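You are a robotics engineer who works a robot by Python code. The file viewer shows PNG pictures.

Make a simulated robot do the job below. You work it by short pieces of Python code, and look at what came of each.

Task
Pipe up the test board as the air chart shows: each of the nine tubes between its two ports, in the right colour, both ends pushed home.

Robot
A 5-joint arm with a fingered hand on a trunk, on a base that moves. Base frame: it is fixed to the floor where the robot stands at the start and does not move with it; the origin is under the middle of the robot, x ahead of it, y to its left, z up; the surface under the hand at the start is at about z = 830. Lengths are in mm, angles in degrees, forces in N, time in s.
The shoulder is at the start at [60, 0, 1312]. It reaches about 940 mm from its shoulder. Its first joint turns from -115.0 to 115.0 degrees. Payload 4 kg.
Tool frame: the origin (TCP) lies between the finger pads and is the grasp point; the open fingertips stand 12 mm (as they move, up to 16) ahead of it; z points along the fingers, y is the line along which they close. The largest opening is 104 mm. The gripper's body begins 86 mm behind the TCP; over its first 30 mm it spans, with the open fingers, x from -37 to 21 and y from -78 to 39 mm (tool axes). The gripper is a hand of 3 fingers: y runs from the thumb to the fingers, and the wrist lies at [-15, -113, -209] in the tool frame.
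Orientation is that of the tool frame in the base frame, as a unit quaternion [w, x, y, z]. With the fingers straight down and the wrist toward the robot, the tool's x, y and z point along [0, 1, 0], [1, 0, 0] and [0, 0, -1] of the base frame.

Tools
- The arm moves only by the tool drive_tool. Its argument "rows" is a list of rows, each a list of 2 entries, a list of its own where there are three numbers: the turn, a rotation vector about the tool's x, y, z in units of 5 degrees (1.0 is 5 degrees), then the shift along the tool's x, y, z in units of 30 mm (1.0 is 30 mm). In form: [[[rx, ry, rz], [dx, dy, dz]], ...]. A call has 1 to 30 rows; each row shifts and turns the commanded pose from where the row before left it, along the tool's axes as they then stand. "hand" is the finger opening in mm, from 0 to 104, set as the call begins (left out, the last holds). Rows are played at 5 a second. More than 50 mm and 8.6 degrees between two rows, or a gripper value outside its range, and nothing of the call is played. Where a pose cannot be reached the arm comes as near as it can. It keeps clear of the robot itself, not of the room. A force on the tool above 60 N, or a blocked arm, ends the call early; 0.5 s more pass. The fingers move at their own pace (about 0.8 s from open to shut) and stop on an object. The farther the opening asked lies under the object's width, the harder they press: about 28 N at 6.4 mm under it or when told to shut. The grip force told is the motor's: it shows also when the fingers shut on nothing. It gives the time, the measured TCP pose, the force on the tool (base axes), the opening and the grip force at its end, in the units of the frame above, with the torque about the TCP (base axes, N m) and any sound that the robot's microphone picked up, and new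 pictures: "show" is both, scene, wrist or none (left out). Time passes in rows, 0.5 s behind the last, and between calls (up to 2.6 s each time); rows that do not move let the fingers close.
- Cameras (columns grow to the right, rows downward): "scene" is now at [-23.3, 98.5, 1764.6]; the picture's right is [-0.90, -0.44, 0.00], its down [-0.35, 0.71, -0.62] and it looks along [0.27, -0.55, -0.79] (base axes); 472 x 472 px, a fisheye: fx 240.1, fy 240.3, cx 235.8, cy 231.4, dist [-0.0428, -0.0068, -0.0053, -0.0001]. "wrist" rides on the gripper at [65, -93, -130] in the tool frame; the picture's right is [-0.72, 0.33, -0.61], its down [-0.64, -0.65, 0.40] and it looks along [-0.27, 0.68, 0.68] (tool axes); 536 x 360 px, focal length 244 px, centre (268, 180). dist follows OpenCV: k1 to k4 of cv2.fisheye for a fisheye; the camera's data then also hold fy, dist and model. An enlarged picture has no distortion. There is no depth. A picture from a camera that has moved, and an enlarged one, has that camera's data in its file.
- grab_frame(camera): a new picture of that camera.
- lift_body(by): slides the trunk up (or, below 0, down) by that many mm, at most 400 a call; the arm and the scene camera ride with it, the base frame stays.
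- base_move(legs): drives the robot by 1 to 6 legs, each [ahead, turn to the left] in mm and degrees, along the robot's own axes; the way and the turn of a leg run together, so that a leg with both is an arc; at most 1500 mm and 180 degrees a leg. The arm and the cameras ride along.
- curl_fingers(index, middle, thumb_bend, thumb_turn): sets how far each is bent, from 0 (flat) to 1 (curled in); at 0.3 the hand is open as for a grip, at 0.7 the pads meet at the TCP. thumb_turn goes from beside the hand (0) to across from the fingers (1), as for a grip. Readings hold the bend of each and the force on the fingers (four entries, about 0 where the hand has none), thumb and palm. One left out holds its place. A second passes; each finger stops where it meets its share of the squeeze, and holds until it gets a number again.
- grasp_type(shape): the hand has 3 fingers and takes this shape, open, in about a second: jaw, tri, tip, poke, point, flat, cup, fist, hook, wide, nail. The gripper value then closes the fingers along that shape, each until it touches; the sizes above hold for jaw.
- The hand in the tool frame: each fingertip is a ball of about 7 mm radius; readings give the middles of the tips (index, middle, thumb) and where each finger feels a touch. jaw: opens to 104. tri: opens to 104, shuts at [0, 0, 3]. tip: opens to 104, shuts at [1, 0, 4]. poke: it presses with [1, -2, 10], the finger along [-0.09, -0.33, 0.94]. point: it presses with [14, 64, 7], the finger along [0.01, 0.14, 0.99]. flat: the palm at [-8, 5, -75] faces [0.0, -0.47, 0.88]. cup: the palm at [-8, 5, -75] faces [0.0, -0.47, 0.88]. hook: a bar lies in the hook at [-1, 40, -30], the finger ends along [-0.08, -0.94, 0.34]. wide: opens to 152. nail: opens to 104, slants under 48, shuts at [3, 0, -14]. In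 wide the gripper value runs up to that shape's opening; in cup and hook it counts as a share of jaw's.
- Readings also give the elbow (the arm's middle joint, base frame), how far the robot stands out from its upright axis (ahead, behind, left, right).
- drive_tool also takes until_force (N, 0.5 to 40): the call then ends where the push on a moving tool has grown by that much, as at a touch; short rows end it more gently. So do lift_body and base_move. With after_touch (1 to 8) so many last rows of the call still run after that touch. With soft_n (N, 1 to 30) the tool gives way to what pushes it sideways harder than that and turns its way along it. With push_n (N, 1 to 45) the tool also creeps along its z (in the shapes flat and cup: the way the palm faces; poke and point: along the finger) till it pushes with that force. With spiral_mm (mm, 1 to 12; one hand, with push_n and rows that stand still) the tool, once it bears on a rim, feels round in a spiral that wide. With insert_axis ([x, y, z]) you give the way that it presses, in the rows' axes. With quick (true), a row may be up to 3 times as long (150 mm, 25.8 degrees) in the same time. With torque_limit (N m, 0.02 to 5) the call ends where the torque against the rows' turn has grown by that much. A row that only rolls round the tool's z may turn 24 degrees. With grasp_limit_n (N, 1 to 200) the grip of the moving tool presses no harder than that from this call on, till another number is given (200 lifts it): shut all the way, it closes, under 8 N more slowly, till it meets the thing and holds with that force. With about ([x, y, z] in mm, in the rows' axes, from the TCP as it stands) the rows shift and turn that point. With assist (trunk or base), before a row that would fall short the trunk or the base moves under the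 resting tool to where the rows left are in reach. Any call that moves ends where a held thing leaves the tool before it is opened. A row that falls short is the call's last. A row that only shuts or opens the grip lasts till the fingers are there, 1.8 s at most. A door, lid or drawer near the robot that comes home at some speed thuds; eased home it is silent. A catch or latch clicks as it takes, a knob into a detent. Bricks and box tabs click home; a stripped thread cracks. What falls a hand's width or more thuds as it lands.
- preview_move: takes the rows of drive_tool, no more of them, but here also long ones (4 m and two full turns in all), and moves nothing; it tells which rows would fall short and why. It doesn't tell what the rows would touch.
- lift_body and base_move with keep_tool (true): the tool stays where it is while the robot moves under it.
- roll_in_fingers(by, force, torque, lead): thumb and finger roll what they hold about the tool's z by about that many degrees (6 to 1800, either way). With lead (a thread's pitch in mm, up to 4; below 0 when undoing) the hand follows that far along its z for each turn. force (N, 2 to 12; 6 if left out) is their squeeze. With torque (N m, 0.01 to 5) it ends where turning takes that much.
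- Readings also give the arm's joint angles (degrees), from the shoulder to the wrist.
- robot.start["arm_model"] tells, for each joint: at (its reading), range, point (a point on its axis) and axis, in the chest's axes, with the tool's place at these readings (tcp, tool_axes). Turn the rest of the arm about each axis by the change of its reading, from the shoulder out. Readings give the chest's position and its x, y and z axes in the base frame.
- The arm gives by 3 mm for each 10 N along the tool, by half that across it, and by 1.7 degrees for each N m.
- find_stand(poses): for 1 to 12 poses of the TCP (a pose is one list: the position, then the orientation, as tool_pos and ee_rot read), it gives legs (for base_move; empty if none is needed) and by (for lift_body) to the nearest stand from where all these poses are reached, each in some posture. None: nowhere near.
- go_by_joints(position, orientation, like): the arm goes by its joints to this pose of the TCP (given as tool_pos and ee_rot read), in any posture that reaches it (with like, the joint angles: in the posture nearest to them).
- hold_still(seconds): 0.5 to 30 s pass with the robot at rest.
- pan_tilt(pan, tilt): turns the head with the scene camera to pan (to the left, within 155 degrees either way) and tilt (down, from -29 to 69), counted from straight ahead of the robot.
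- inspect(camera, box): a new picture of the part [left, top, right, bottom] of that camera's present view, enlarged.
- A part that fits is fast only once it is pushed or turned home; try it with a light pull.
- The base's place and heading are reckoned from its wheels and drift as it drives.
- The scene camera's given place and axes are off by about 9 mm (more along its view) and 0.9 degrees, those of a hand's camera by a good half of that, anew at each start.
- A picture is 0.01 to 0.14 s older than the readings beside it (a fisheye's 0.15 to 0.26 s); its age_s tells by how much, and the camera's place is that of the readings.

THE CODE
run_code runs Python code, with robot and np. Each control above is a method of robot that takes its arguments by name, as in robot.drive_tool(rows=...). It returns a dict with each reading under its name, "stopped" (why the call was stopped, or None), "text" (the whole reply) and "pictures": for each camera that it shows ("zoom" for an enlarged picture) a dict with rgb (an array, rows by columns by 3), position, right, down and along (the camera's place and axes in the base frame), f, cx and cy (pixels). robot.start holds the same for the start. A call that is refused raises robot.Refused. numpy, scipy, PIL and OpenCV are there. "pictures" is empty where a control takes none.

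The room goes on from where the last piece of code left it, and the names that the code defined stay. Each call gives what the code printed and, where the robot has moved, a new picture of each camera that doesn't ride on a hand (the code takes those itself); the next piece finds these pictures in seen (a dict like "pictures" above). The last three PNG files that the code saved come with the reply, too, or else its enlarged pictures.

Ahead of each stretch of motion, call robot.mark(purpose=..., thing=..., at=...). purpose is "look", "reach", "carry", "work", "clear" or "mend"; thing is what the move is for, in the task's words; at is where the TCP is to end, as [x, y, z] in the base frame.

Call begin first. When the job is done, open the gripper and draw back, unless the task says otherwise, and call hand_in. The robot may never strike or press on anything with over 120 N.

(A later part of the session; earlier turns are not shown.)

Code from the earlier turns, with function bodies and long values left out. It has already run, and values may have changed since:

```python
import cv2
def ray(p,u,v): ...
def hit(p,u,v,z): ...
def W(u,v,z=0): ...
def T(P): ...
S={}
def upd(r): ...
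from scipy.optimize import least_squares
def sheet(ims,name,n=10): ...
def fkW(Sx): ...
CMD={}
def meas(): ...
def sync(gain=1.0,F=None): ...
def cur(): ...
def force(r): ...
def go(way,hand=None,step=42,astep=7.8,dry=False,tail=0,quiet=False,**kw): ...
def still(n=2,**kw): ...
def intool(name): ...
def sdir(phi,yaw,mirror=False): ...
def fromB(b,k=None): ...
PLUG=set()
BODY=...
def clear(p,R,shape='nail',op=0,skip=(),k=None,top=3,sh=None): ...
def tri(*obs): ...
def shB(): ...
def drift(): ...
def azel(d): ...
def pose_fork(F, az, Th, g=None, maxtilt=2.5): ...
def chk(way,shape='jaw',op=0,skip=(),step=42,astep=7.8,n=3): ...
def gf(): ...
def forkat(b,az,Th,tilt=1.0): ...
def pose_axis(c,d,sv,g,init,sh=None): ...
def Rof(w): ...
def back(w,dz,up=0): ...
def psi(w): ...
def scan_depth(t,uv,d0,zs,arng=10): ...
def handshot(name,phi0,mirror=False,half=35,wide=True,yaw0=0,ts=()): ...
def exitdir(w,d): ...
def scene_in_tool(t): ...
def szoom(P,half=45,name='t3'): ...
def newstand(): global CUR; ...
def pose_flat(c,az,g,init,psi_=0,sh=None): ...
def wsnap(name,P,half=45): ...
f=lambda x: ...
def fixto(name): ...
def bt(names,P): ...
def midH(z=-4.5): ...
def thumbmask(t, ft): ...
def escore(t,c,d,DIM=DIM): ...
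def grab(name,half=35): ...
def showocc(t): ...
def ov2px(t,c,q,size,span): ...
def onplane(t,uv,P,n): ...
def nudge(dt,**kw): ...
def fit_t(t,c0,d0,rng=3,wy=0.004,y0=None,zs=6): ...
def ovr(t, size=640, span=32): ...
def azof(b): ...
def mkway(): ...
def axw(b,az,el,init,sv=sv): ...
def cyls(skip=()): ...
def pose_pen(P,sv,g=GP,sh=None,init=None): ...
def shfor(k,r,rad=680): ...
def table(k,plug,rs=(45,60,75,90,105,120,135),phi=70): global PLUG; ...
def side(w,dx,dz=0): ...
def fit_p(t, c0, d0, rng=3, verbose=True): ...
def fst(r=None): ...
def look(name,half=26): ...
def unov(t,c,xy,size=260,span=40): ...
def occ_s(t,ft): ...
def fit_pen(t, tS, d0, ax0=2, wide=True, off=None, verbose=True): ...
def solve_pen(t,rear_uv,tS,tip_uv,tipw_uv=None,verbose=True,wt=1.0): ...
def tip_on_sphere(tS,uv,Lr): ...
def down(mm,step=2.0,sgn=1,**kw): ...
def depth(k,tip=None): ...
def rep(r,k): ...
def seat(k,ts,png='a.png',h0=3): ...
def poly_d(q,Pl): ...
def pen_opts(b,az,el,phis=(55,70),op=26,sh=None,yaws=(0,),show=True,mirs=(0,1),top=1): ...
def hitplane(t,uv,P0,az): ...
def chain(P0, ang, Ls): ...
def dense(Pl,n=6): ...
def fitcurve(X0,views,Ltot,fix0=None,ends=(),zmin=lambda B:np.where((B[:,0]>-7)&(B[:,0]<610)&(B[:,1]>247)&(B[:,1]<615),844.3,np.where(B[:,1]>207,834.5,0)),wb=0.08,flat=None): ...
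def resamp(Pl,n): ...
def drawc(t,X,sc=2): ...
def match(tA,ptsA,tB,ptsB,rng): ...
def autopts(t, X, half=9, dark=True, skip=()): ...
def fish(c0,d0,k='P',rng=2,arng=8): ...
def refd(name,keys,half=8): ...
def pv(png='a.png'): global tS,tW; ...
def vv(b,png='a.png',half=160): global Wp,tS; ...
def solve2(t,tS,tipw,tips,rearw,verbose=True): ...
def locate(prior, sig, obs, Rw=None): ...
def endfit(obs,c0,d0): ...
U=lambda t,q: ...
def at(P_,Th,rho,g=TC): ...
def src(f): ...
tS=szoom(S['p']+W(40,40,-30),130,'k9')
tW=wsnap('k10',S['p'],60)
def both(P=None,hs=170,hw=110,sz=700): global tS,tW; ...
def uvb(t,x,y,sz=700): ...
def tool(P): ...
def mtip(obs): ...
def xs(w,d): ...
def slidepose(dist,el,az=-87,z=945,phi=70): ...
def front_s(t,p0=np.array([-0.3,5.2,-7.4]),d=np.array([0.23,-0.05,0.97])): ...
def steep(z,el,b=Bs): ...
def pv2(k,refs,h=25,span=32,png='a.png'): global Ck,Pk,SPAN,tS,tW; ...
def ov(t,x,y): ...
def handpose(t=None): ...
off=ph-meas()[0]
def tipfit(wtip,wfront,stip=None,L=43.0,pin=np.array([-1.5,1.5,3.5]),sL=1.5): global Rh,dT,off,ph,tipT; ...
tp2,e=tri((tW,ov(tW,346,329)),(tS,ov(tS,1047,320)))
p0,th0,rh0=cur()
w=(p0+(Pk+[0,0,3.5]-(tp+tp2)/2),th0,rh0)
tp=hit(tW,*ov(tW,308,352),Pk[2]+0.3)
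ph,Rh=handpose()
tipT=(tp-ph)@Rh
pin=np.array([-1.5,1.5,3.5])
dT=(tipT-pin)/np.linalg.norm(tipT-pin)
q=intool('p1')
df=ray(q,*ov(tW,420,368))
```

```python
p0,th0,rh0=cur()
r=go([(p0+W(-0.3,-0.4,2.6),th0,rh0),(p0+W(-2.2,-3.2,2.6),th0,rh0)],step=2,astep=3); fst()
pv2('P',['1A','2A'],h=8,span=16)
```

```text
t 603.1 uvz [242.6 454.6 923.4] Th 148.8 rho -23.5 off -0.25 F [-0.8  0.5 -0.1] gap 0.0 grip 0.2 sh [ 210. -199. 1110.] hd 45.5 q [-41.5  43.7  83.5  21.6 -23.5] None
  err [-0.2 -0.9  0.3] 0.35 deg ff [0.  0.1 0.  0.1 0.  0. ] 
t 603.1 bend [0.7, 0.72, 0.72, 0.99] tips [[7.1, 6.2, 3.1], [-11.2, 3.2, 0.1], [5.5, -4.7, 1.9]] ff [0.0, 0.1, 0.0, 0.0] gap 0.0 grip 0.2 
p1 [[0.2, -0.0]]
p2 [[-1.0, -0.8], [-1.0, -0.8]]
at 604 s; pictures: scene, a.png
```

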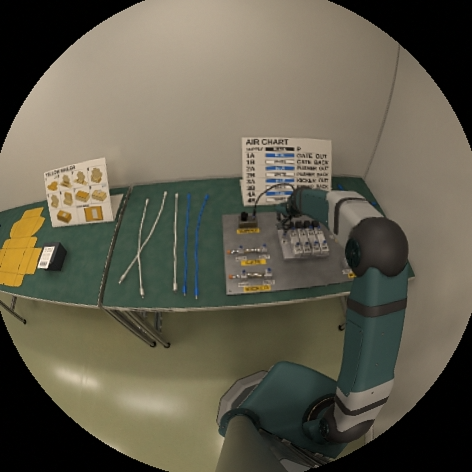

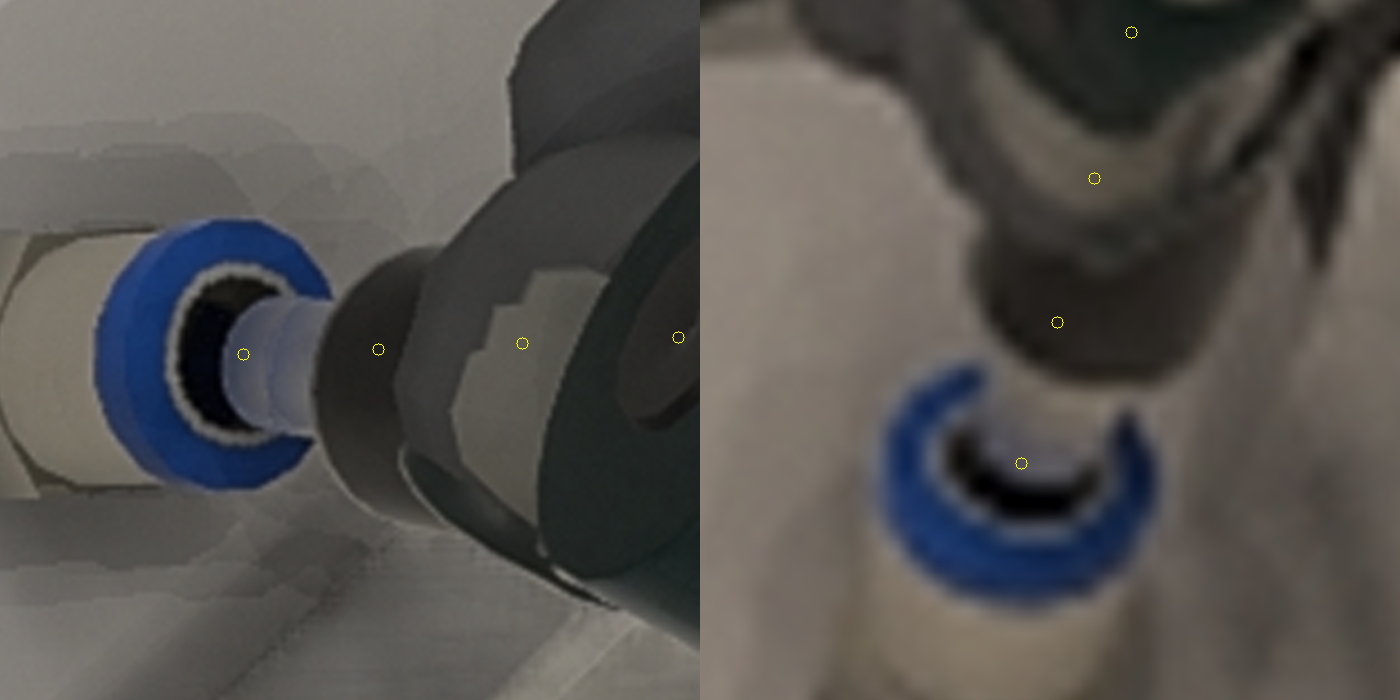

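```python
p0,th0,rh0=cur()
robot.mark(purpose='work',thing='black tube into P',at=[float(x) for x in p0+W(0,4,-15)])
r=go([(p0+W(-0.6,0.2,-2),th0,rh0),(p0+W(-0.4,1.5,-6),th0,rh0),(p0+W(0.3,5,-14),th0,rh0)],step=1.5,astep=3,until_force=4); fst(); print(T(S['p']-p0).round(1),T(force(r)).round(1))
pv2('P',['1A','2A'],h=8,span=20)
```

```text
t 606.4 uvz [242.3 459.1 918.2] Th 148.8 rho -23.4 off -0.16 F [-0.1  0.8  0.7] gap 0.0 grip 0.0 sh [ 210. -199. 1110.] hd 45.5 q [-41.6  44.5  83.   21.3 -23.5] stopped in row 9: the force on the tool changed by as much as was asked; the commanded pose now lies on the row's line, as far along as the tool got
  err [-1.1 -2.1  8.9] 0.17 deg ff [0.  0.  0.  0.  0.  0.1] 
t 606.4 bend [0.71, 0.72, 0.71, 0.99] tips [[6.6, 3.5, 2.8], [-11.1, 3.5, 1.1], [5.5, -4.7, 1.9]] ff [0.0, 0.0, 0.0, 0.1] gap 0.0 grip 0.0 
[-0.6  3.2 -5.4] [-0.7 -0.4  0.7]
p1 [[-1.0, -0.5]]
p2 [[-1.0, -0.9], [-1.1, -0.8]]
at 607 s; pictures: scene, a.png
```

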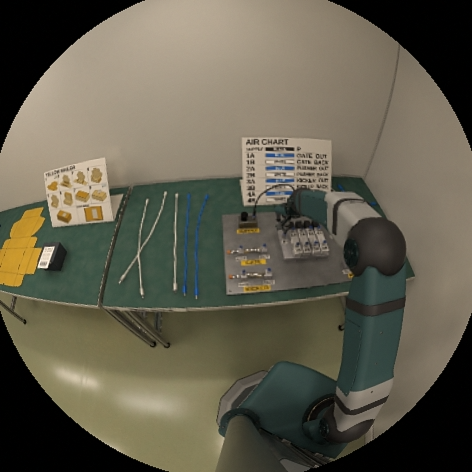

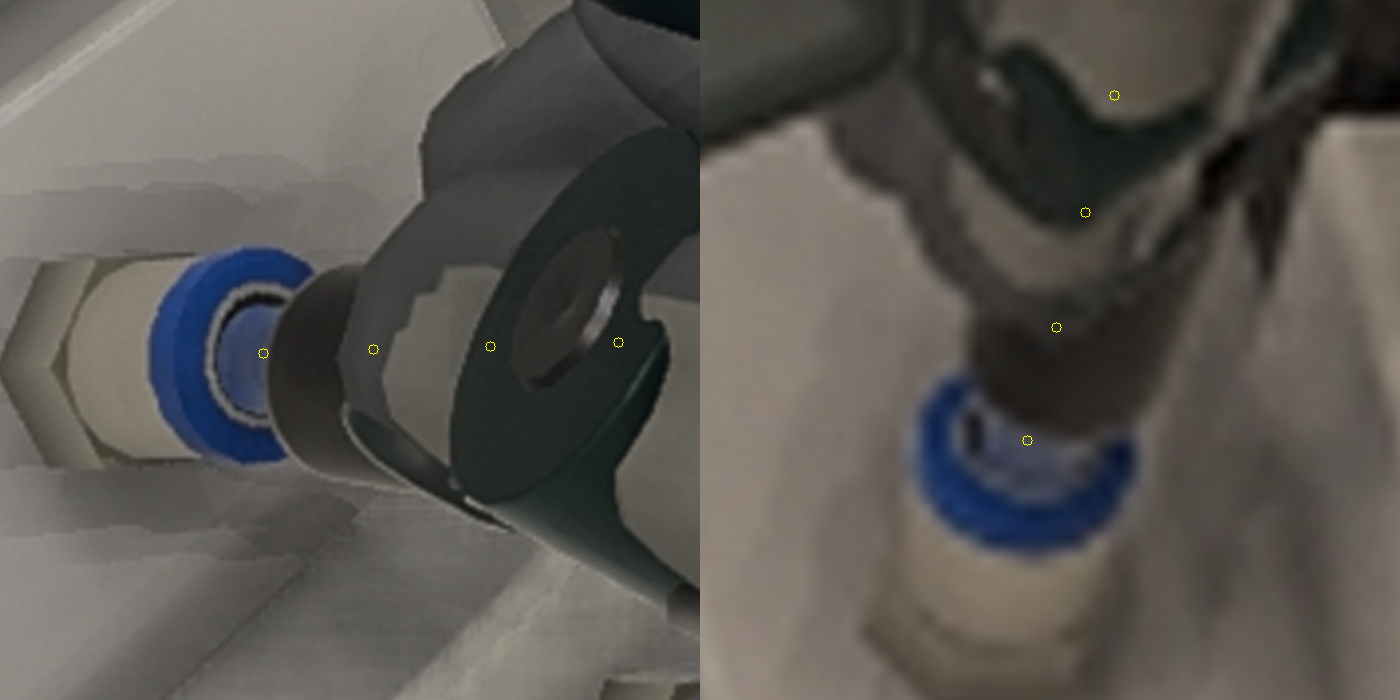

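```python
both(Pk+[0,0,50],hs=60,hw=50)
for nm,x in zip('IMT',S['fingertips']): print(nm,T(ph*0+meas()[0]+meas()[1]@x-Pk).round(1))
print([np.round(azel(S['R'][:,i])) for i in range(3)])
```

```text
I [-11.4  -3.6  37.2]
M [ 4.7  1.7 42.5]
T [ -8.4 -11.   39.4]
[array([-163.,  -12.]), array([106.,  -8.]), array([-17., -76.])]
at 607 s; pictures: a.png
```

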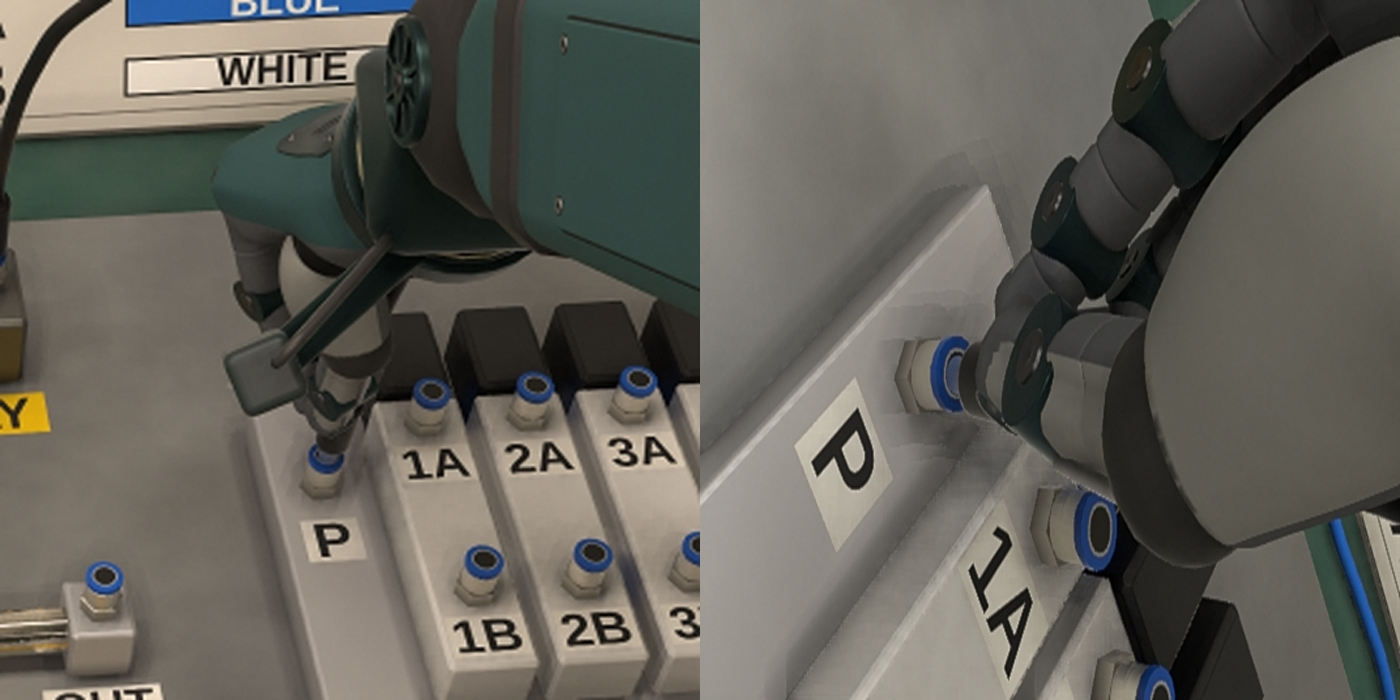

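```python
robot.mark(purpose='mend',thing='black tube into P',at=[float(x) for x in S['p']])
r=upd(robot.curl_fingers(index=0.58,middle=0.58,thumb_bend=0.56)); fst(r)
pv2('P',['1A','2A'],h=22,span=30)
```

```text
t 607.9 bend [0.57, 0.57, 0.55, 0.99] tips [[6.0, 23.6, 3.6], [-10.8, 24.2, 4.8], [2.8, -27.0, 3.6]] ff [0.0, 0.1, 0.0, 0.0] gap 36.4 grip 0.0 ('', None)
p1 []
p2 [[-0.9, -0.8], [-1.0, -0.7]]
at 608 s; pictures: scene, a.png
```

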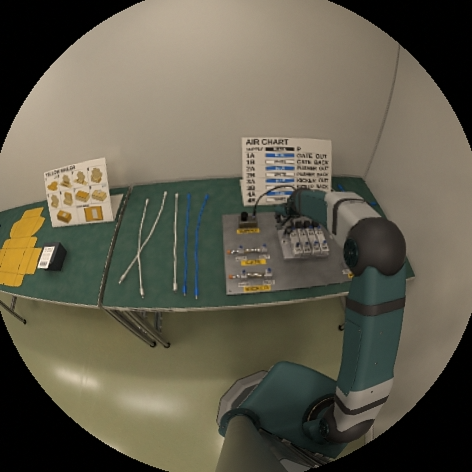

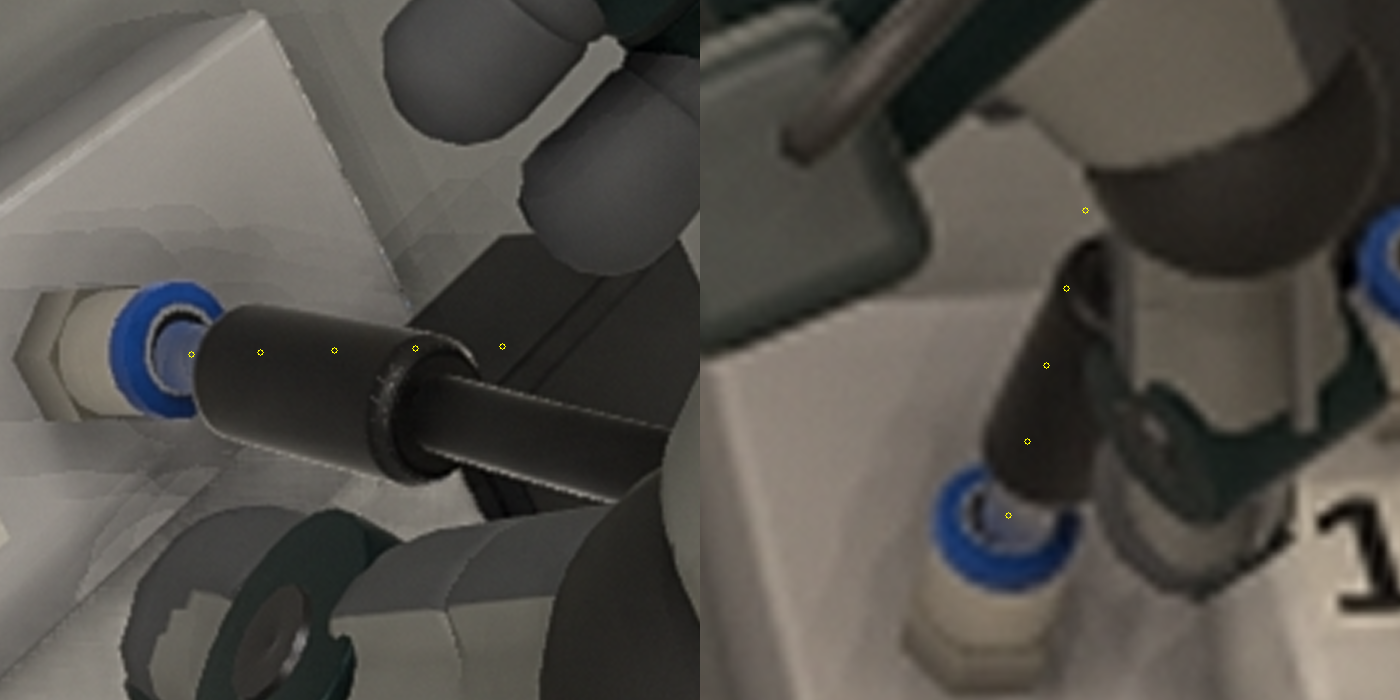

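```python
dlt=hit(tW,*ov(tW,186,351),Pk[2])-Pk; print('wrist port offset',T(dlt).round(1)); tW['position']=tW['position']-dlt
for h in (31,33,35,37):
    print(h,[T(hit(t_,*ov(t_,*q_),Pk[2]+h)-Pk).round(1) for t_,q_ in ((tW,(432,408)),(tS,(1127,290)))],[T(hit(t_,*ov(t_,*q_),Pk[2]+h-25.2)-Pk).round(1) for t_,q_ in ((tW,(250,371)),(tS,(1047,452)))])
ph,Rh=handpose(); print(T(ph-meas()[0]).round(1))
```

```text
wrist port offset [-0.5 -0.3  0. ]
31 [array([ 4.4, -2. , 31. ]), array([ 4.7, -1.5, 31. ])] [array([2.6, 0.9, 5.8]), array([2.9, 2. , 5.8])]
33 [array([ 3.2, -3.5, 33. ]), array([ 3.9, -3.2, 33. ])] [array([ 1.6, -0.4,  7.8]), array([2.2, 0.4, 7.8])]
35 [array([ 2.1, -5. , 35. ]), array([ 3.2, -4.8, 35. ])] [array([ 0.7, -1.7,  9.8]), array([ 1.5, -1.2,  9.8])]
37 [array([ 1. , -6.5, 37. ]), array([ 2.4, -6.4, 37. ])] [array([-0.2, -3. , 11.8]), array([ 0.8, -2.8, 11.8])]
[0.9 0.  0.3]
at 608 s; pictures: none, as the robot has not moved
```

```python
gP=np.array([3,0,3.]); svP=sdir(72,4,True)
w=pose_pen(Pk+W(2.3,-5.5,43),svP,gP,init=cur()[1:]); print(np.round(w[1:]),clear(w[0],Rof(w),'jaw',30),T(w[0]-S['p']).round(1))
wI=pose_pen(Pk+W(-0.9,0,31),svP,gP,init=w[1:]); print(clear(wI[0],Rof(wI),'jaw',0,skip=('P',)))
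robot.mark(purpose='reach',thing='black tube at P',at=[float(x) for x in w[0]])
r=go([w],step=4,astep=2)
pv2('P',['1A','2A'],h=30,span=35)
```

```text
[143. -31.] [('middle-solen', 24.9), ('middle-1A', 29.1), ('thumb-1B', 31.7)] [ 8.9 -0.4  5.5]
[('middle-solen', 14.7), ('middle-1A', 18.3), ('thumb-valves', 23.8)]
t 609.7 uvz [252.5 458.1 921.7] Th 143.4 rho -31.4 off 0.19 F [0.2 0.1 0. ] gap 35.8 grip 0.0 sh [ 210. -198. 1110.] hd 45.5 q [-41.2  42.   88.7  12.5 -31.2] None
  err [ 1.  -0.5 -1.1] 0.38 deg ff [0.  0.  0.  0.  0.1 0.1] 
p1 []
p2 [[-1.0, -0.7]]
at 612 s; pictures: scene, a.png
```

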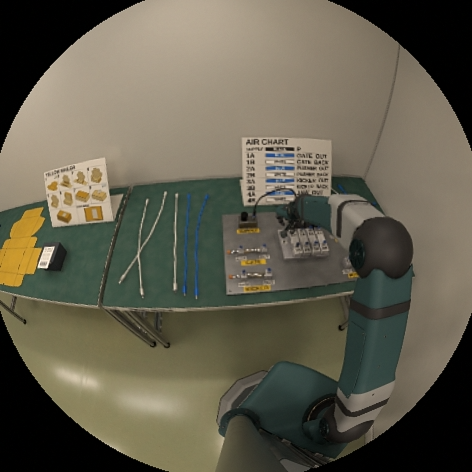

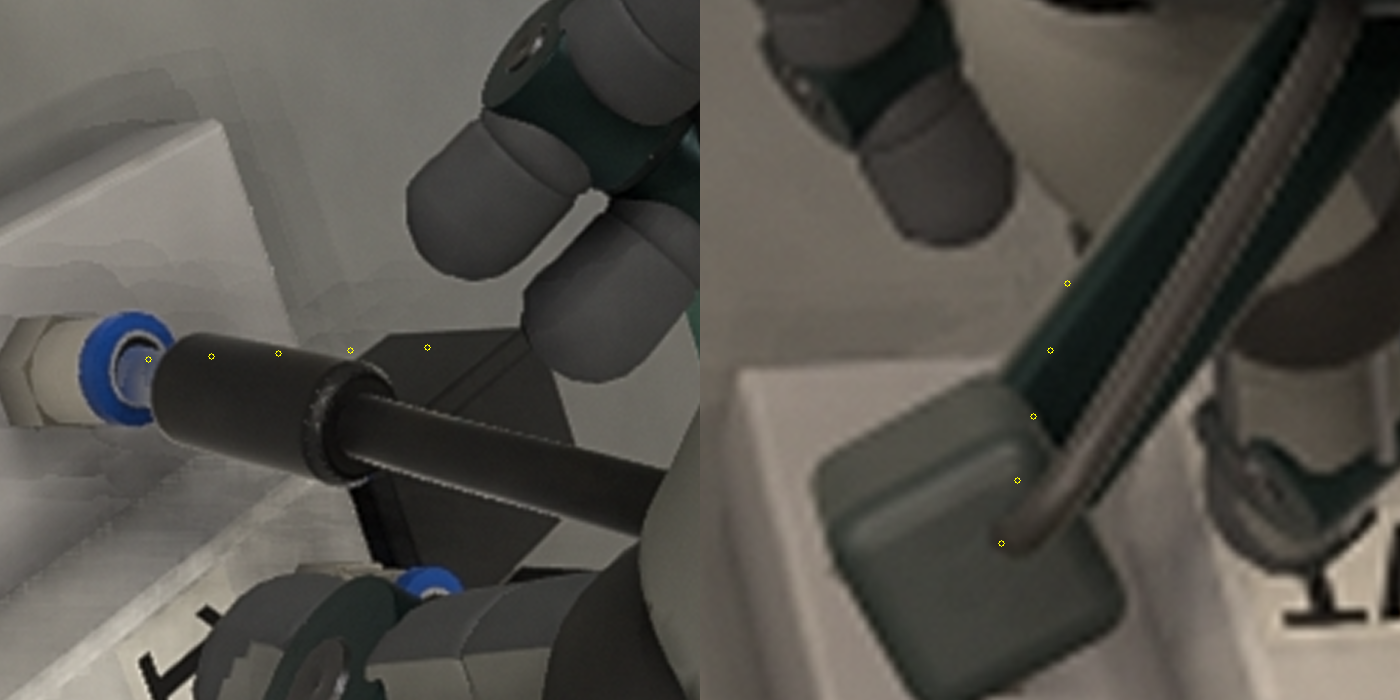

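```python
dlt=hit(tW,*ov(tW,138,368),Pk[2])-Pk; print('wrist port offset',T(dlt).round(1)); tW['position']=tW['position']-dlt
ph,Rh=handpose(); print(T(ph-meas()[0]).round(1))
rr=hit(tW,*ov(tW,358,422),Pk[2]+34.3); print(T(rr-Pk).round(1),'in tool',((rr-ph)@Rh).round(1))
ax=(rr-(Pk+[0,0,-1.5])); ax/=np.linalg.norm(ax); print(((rr+8*ax-ph)@Rh).round(1))
```

```text
wrist port offset [ 0.2 -1.6  0. ]
[0.5 1.  0.8]
[ 4.4 -6.3 34.3] in tool [ 5.6 -0.8 11. ]
[ 2.9 -3.   3.9]
at 612 s; pictures: none, as the robot has not moved
```

```python
robot.mark(purpose='work',thing='black tube into P',at=[float(x) for x in Pk+[0,0,30]])
r=still(4,hand=0); fst(r)
w=pose_pen(Pk+W(-0.5,-1.0,41),svP,gP,init=cur()[1:])
r=go([w],step=2,astep=2,until_force=6); fst(r); print(T(force(r)).round(1))
pv2('P',['1A','2A'],h=20,span=30)
```

```text
t 614.3 uvz [250.4 457.9 921.7] Th 143.2 rho -31.2 off 0.16 F [0.5 0.7 1.4] gap 0.0 grip 5.2 sh [ 210. -199. 1110.] hd 45.5 q [-41.2  42.   88.7  12.5 -31.2] None
  meanF [-0.  -0.1  0.9] ff [1.5 0.  0.  0.  0.  0. ] tips [[6.2, 8.6, 5.1], [-10.2, -1.2, 4.6], [0.0, -7.7, 4.2]] [[5.6, 6.2, 10.4], None, None]
t 614.3 bend [0.67, 0.72, 0.7, 1.0] tips [[6.2, 8.6, 5.1], [-10.2, -1.2, 4.6], [0.0, -7.7, 4.2]] ff [1.5, 0.0, 0.0, 0.0] gap 0.0 grip 5.2 ([[5.6, 6.2, 10.4], None, None], None)
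t 615.8 uvz [249.4 461.7 921.2] Th 143.3 rho -31.1 off 0.10 F [0.4 1.1 3.9] gap 0.0 grip 5.0 sh [ 210. -199. 1110.] hd 45.5 q [-41.4  42.7  87.6  13.  -31. ] None
  err [ 1.2 -1.4  0.2] 0.22 deg ff [1.  0.1 0.1 0.  0.  0. ] [[6.6, 4.8, 10.3], None, None]
t 615.8 bend [0.68, 0.72, 0.7, 1.0] tips [[5.3, 8.3, 4.1], [-10.8, -2.3, 3.8], [0.0, -7.7, 4.2]] ff [1.0, 0.1, 0.0, 0.0] gap 0.0 grip 5.0 ([[6.6, 4.8, 10.3], None, None], None)
[-1.2 -0.1  3.9]
p1 [[-0.7, -1.5]]
p2 [[-0.9, -0.8], [-1.0, -0.8]]
at 616 s; pictures: scene, a.png
```

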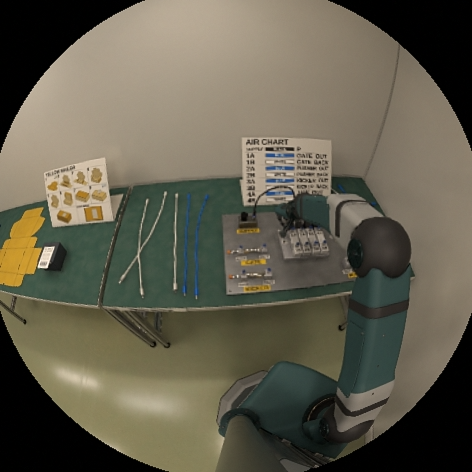

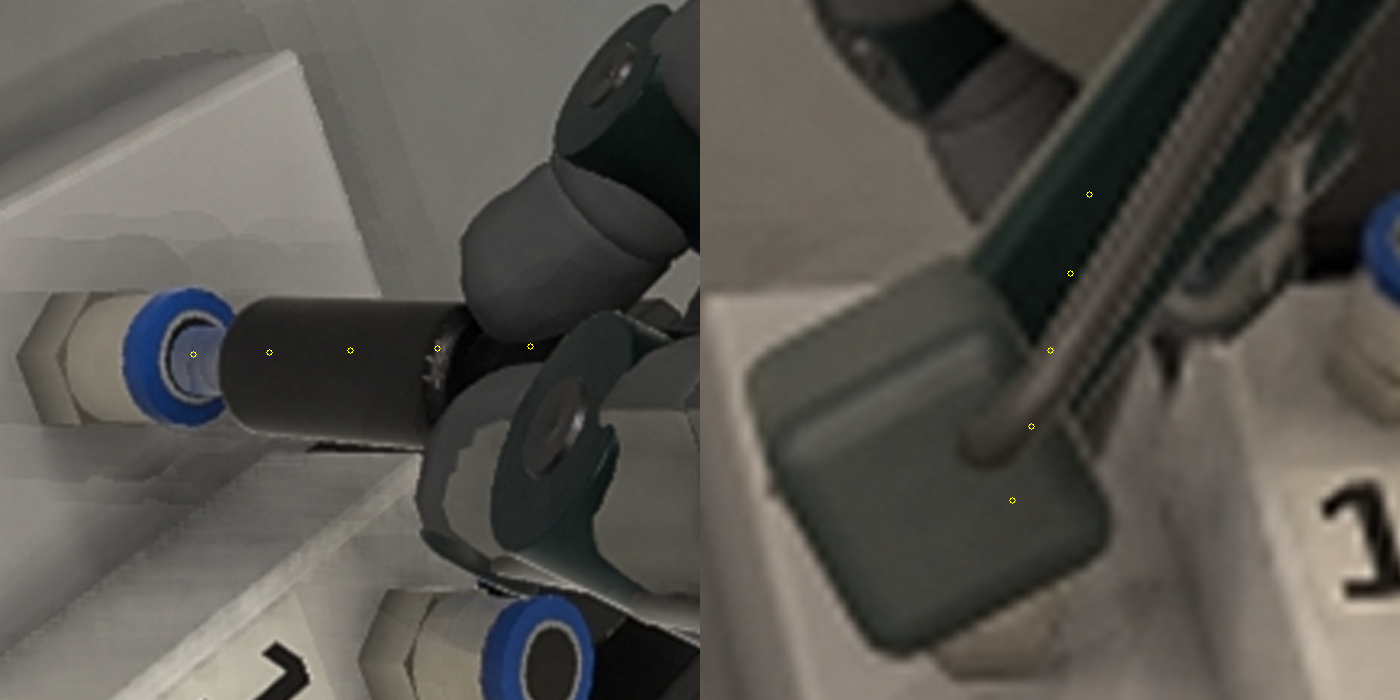

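```python
p0,th0,rh0=cur()
r=go([(p0+W(-1.3,1.2,0),th0,rh0)],step=2,astep=2,quiet=True)
ax_=[float(x) for x in CMD['R'].T@[0,0,-1]]
z0=S['p'][2]
r=still(8,push_n=12,insert_axis=ax_); print(S['p'][2]-z0,r.get('sound'),r['text'][:300])
pv2('P',['1A','2A'],h=15,span=25)
```

```text
t 618.6 uvz [247.2 464.1 915. ] Th 143.0 rho -31.0 off 0.03 F [ 0.6  0.3 12. ] gap 0.0 grip 5.4 sh [ 208. -200. 1112.] hd 45.5 q [-41.6  43.6  87.4  11.9 -30.9] None
  meanF [-0.5  0.2  7.4] ff [3.2 0.  0.1 0.  0.1 0. ] tips [[5.3, 8.3, 4.1], [-10.8, -2.3, 3.8], [0.0, -7.7, 4.2]] [[5.9, 4.7, 7.6], None, None]
-7.100000000000023 None clock: 618.6
tool_pos: [321.2, -416.3, 915.0]
ee_rot: [0.084, 0.711, 0.684, -0.137]
wrist_force: [0.6, 0.3, 12.0]
mean force: [0.37, 0.42, 7.38]
ft_torque: [0.0, -0.05, -0.05]
finger_gap: 0.0
grip_force: 5.4
shape: jaw
bend: [0.68, 0.72, 0.7, 1.0]
finger forces: [3.2, 0.0, 0.1, 0.0, 0.1, 0.0]
finger
p1 [[-1.8, -1.2]]
p2 [[-0.9, -0.9], [-1.0, -0.8]]
at 619 s; pictures: scene, a.png
```

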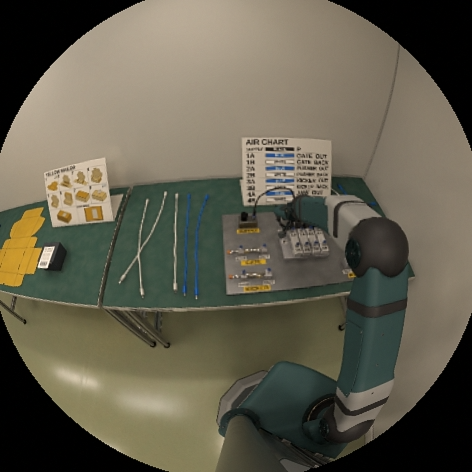

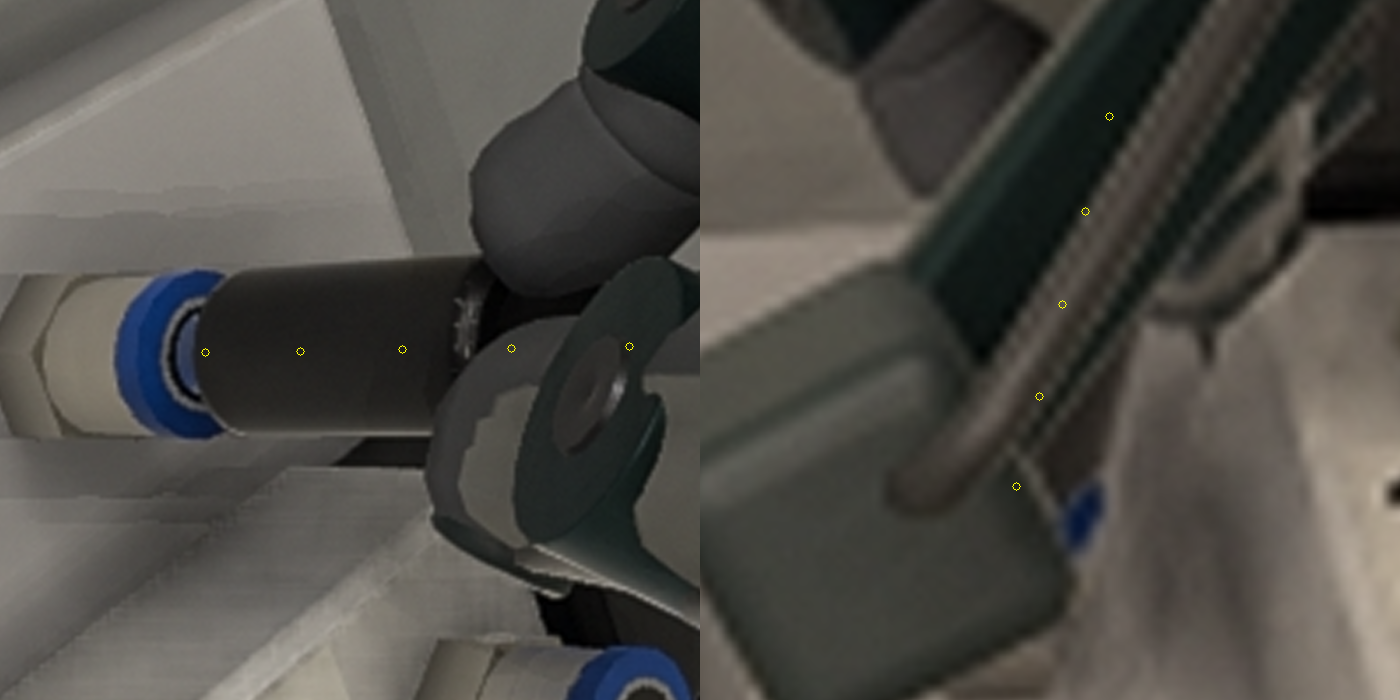

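```python
ax_=[float(x) for x in CMD['R'].T@[0,0,-1]]
z0=S['p'][2]
r=still(10,push_n=26,insert_axis=ax_); print(S['p'][2]-z0,r.get('sound'),[l for l in r['text'].split('\n') if 'sound' in l or 'snap' in l])
pv2('P',['1A','2A'],h=15,span=25)
```

```text
t 620.8 uvz [246.3 464.4 906.7] Th 142.3 rho -30.9 off 0.12 F [-2.3  4.  26.2] gap 0.0 grip 5.3 sh [ 209. -202. 1110.] hd 45.5 q [-41.7  44.6  87.5  10.5 -30.8] None
  meanF [-1.7 -1.6 20.7] ff [ 9.4  0.   0.   0.  11.4  0.1] tips [[6.0, 8.4, 4.3], [-10.8, -2.3, 3.8], [-3.4, -6.8, 3.2]] [[5.0, 3.6, 7.0], None, [-0.6, -4.5, 7.0]]
-8.299999999999955 None ['heard: snap']
p1 [[-0.4, -0.8]]
p2 [[-1.0, -0.9], [-1.1, -0.8]]
at 621 s; pictures: scene, a.png
```

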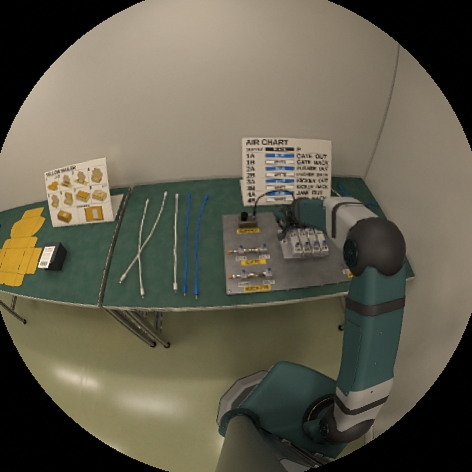

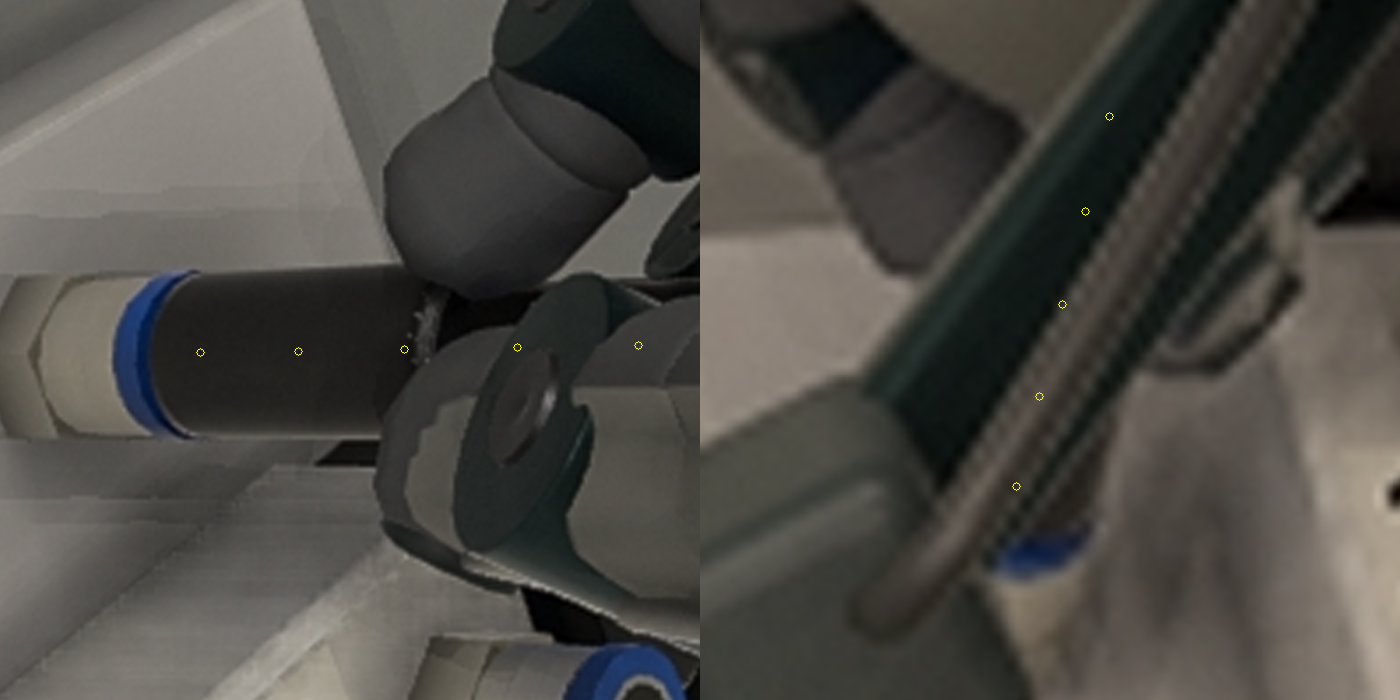

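```python
PLUG.add('P')
z0=S['p'][2]
robot.mark(purpose='work',thing='black tube at P, light pull',at=[float(x) for x in S['p']+[0,0,3]])
r=down(-10.5,2.6,tail=2); print('dz',S['p'][2]-z0,T(force(r)).round(1),r['stopped']); fst()
pv2('P',['1A','2A'],h=15,span=25)
```

```text
dz 3.0 [-1.3 -1.2  9.1] None
t 622.2 bend [0.68, 0.72, 0.7, 1.0] tips [[6.5, 8.6, 4.8], [-10.8, -2.3, 3.8], [-1.9, -6.6, 3.1]] ff [5.3, 0.1, 2.4, 0.1] gap 0.0 grip 4.6 
p1 [[-0.6, -1.4]]
p2 [[-1.0, -0.9], [-1.1, -0.8]]
at 622 s; pictures: scene, a.png
```

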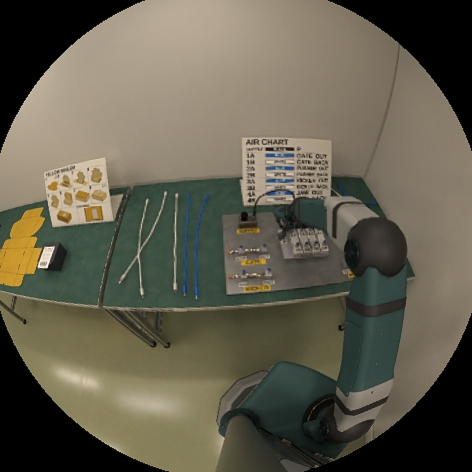

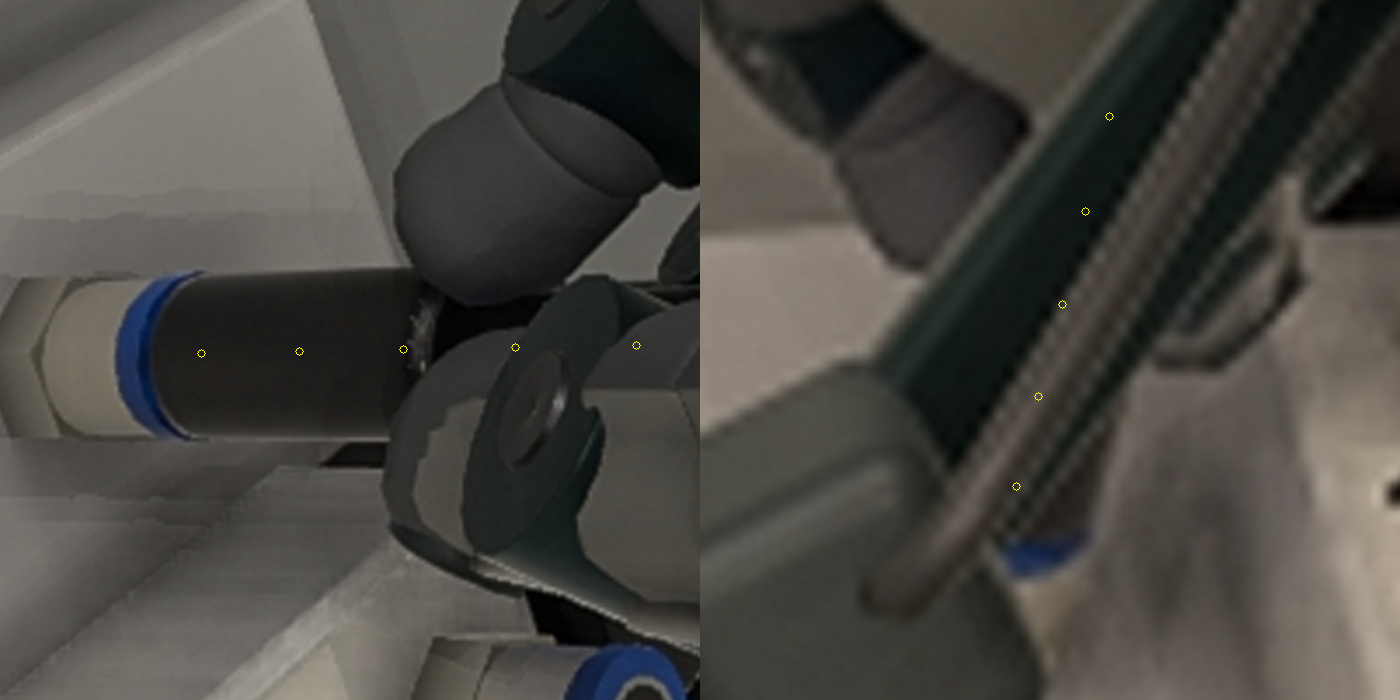

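```python
r=down(-8,2.7,tail=2); print('dz',S['p'][2]-z0,T(force(r)).round(1),r['stopped']); fst()
pv2('P',['1A','2A'],h=15,span=25)
```

```text
dz 4.699999999999932 [-1.1 -1.9  0.2] None
t 623.3 bend [0.68, 0.72, 0.7, 1.0] tips [[6.5, 8.6, 4.8], [-10.8, -2.3, 3.8], [-1.9, -6.6, 3.1]] ff [2.0, 0.0, 0.0, 0.1] gap 0.0 grip 4.9 
p1 [[-1.1, -1.0]]
p2 [[-1.0, -0.7], [-1.0, -0.6]]
at 623 s; pictures: scene, a.png
```

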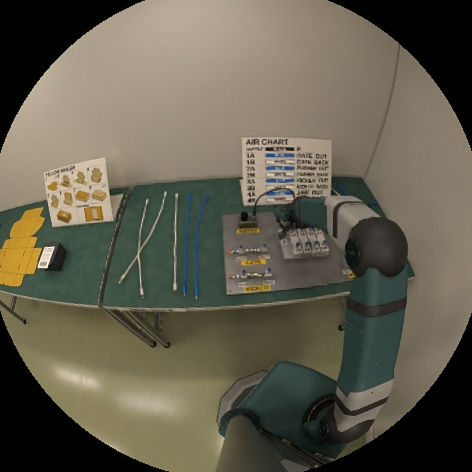

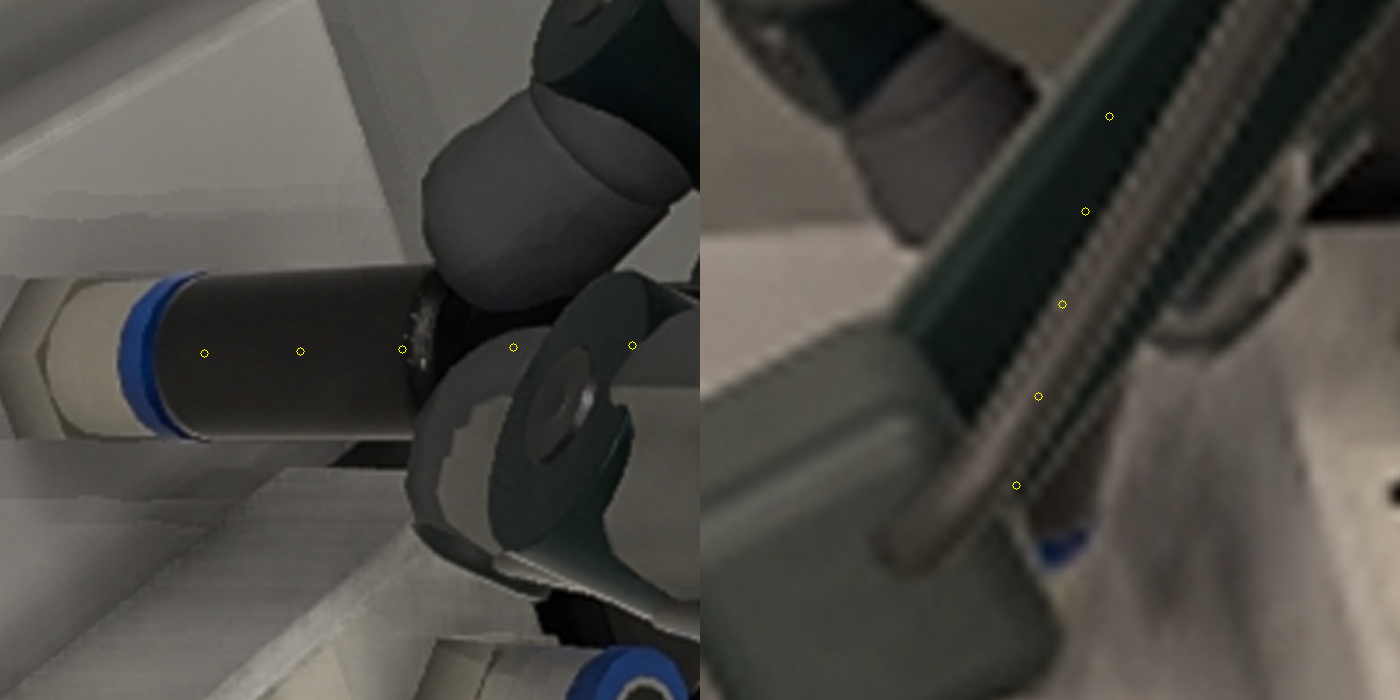

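```python
r=down(-6,3,tail=2); print('dz',S['p'][2]-z0,T(force(r)).round(1),r['stopped']); fst()
t_=wsnap('p1',Pk+[0,0,15],30); im1=cv2.resize(np.asarray(t_['rgb']),(536,360))
robot.mark(purpose='clear',thing='black tube',at=[float(x) for x in fromB([150,330,1000])])
r=still(3,hand=36); sync()
w0=cur(); way=[side(w0,-25),(side(w0,-42)[0]+W(0,-15,8),w0[1],w0[2]),(fromB([175,370,975]),143,-25),(fromB([140,300,1010]),143,-15)]
chk(way,'jaw',36)
r=go(way,step=25,astep=5)
vv([200,450,930],'c.png',200); sheet([im1],'b.png',1)
```

```text
dz 8.0 [ 0.  -2.5 -7.6] None
t 624.8 bend [0.68, 0.73, 0.7, 1.0] tips [[7.2, 9.3, 5.1], [-11.8, -3.8, 1.4], [0.5, -5.0, 2.5]] ff [0.0, 0.1, 0.1, 0.1] gap 0.0 grip 14.6 
t 627.8 uvz [247.2 462.8 913.5] Th 143.1 rho -30.9 off -0.04 F [0.6 0.5 0.1] gap 35.5 grip 0.1 sh [ 211. -198. 1111.] hd 45.5 q [-41.6  43.4  88.1  11.6 -30.9] None
  meanF [-0.1 -0.  -0. ] ff [0.1 0.  0.  0.  0.  0.1] tips [[5.8, 25.1, 4.3], [-10.9, 25.0, 4.6], [-0.7, -25.4, 2.8]] 
7 rows; least [(16.7, 'middle-P', 0), (27.7, 'middle-P', 1), (43.6, 'index-GO', 2)] IK bad [] q end [-50.  12. 120.  10. -15.]
t 630.4 uvz [ 157.3  305.1 1014.6] Th 143.0 rho -15.1 off -0.09 F [ 0.  -0.3  0.4] gap 35.5 grip 0.1 sh [ 211. -198. 1111.] hd 45.5 q [-49.7  12.  119.8  11.3 -15.2] None
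  err [1.5 0.1 5. ] 0.15 deg ff [0.  0.  0.  0.  0.  0.1]
at 630 s; pictures: scene, c.png, b.png
```

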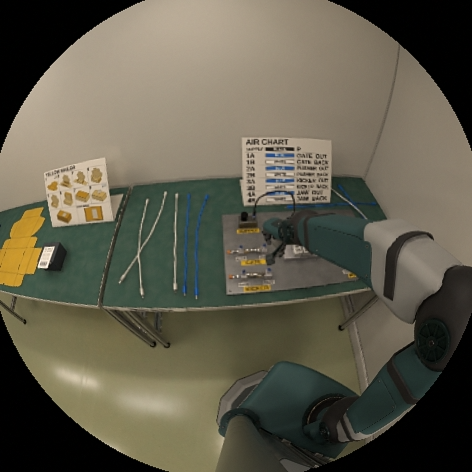

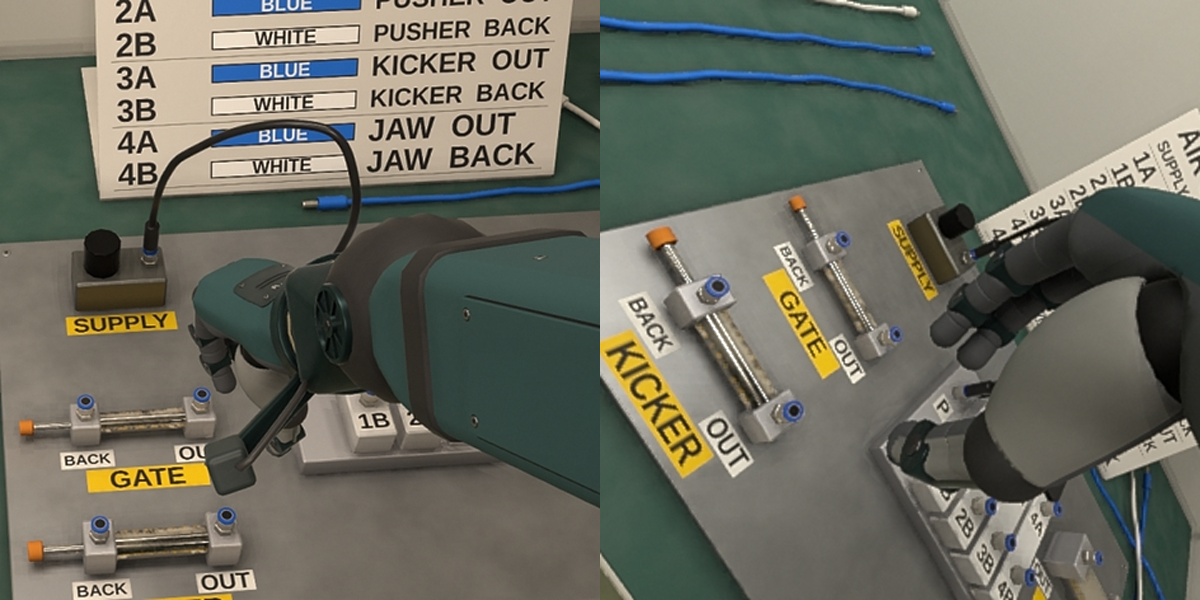

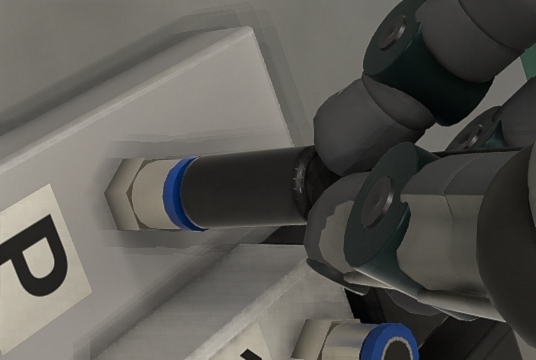

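```python
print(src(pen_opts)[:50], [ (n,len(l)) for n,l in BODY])
for n,l in BODY: print(n,np.round(np.array(l)[[0,-1]],0).tolist())
for (v,z,el) in [(130,812,-22),(114,803,-28),(100,786,-37),(92,765,-45)]:
    print('--- sleeve at',v,z,el)
    for az in (-90,):
        pen_opts([400,v,z],az,el,phis=(68,),yaws=(0,-15),op=24)
```

```text
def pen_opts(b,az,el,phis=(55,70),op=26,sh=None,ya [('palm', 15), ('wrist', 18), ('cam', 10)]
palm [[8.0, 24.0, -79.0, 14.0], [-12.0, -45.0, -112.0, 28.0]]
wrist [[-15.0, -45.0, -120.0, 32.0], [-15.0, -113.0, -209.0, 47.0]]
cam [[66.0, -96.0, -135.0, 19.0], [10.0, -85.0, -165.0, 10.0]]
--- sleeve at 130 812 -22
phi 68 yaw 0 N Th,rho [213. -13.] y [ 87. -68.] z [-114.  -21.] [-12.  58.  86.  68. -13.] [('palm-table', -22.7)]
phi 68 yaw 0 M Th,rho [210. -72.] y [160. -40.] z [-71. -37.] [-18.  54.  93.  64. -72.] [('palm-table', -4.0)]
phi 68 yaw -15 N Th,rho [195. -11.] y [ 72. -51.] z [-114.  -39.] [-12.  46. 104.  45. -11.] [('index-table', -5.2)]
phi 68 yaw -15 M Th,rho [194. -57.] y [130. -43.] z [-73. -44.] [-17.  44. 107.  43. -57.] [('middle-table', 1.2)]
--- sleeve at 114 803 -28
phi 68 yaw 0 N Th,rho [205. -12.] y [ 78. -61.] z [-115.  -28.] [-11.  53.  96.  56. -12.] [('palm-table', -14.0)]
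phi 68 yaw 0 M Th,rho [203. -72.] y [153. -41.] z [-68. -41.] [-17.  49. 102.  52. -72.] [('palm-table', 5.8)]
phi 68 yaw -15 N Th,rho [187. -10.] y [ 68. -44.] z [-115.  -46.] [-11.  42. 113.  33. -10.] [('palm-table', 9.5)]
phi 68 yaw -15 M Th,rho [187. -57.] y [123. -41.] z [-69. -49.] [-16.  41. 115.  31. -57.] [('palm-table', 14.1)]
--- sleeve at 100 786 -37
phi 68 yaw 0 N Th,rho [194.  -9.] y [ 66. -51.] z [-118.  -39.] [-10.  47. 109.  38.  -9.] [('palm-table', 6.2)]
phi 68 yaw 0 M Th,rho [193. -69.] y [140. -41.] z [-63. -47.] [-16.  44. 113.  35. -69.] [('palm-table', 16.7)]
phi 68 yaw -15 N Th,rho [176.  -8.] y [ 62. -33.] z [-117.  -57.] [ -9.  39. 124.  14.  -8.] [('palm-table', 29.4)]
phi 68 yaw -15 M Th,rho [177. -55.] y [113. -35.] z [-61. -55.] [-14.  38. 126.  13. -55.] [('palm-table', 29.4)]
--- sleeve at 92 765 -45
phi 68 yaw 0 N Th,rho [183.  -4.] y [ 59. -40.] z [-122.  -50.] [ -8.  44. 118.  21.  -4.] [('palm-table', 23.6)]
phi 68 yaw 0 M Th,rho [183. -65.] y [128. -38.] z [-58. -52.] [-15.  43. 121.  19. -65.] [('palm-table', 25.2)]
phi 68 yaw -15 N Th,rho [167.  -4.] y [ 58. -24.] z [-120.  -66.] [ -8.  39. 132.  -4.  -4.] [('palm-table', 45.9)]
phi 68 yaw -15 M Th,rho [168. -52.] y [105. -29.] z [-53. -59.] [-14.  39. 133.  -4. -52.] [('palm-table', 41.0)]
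at 630 s; pictures: none, as the robot has not moved
```

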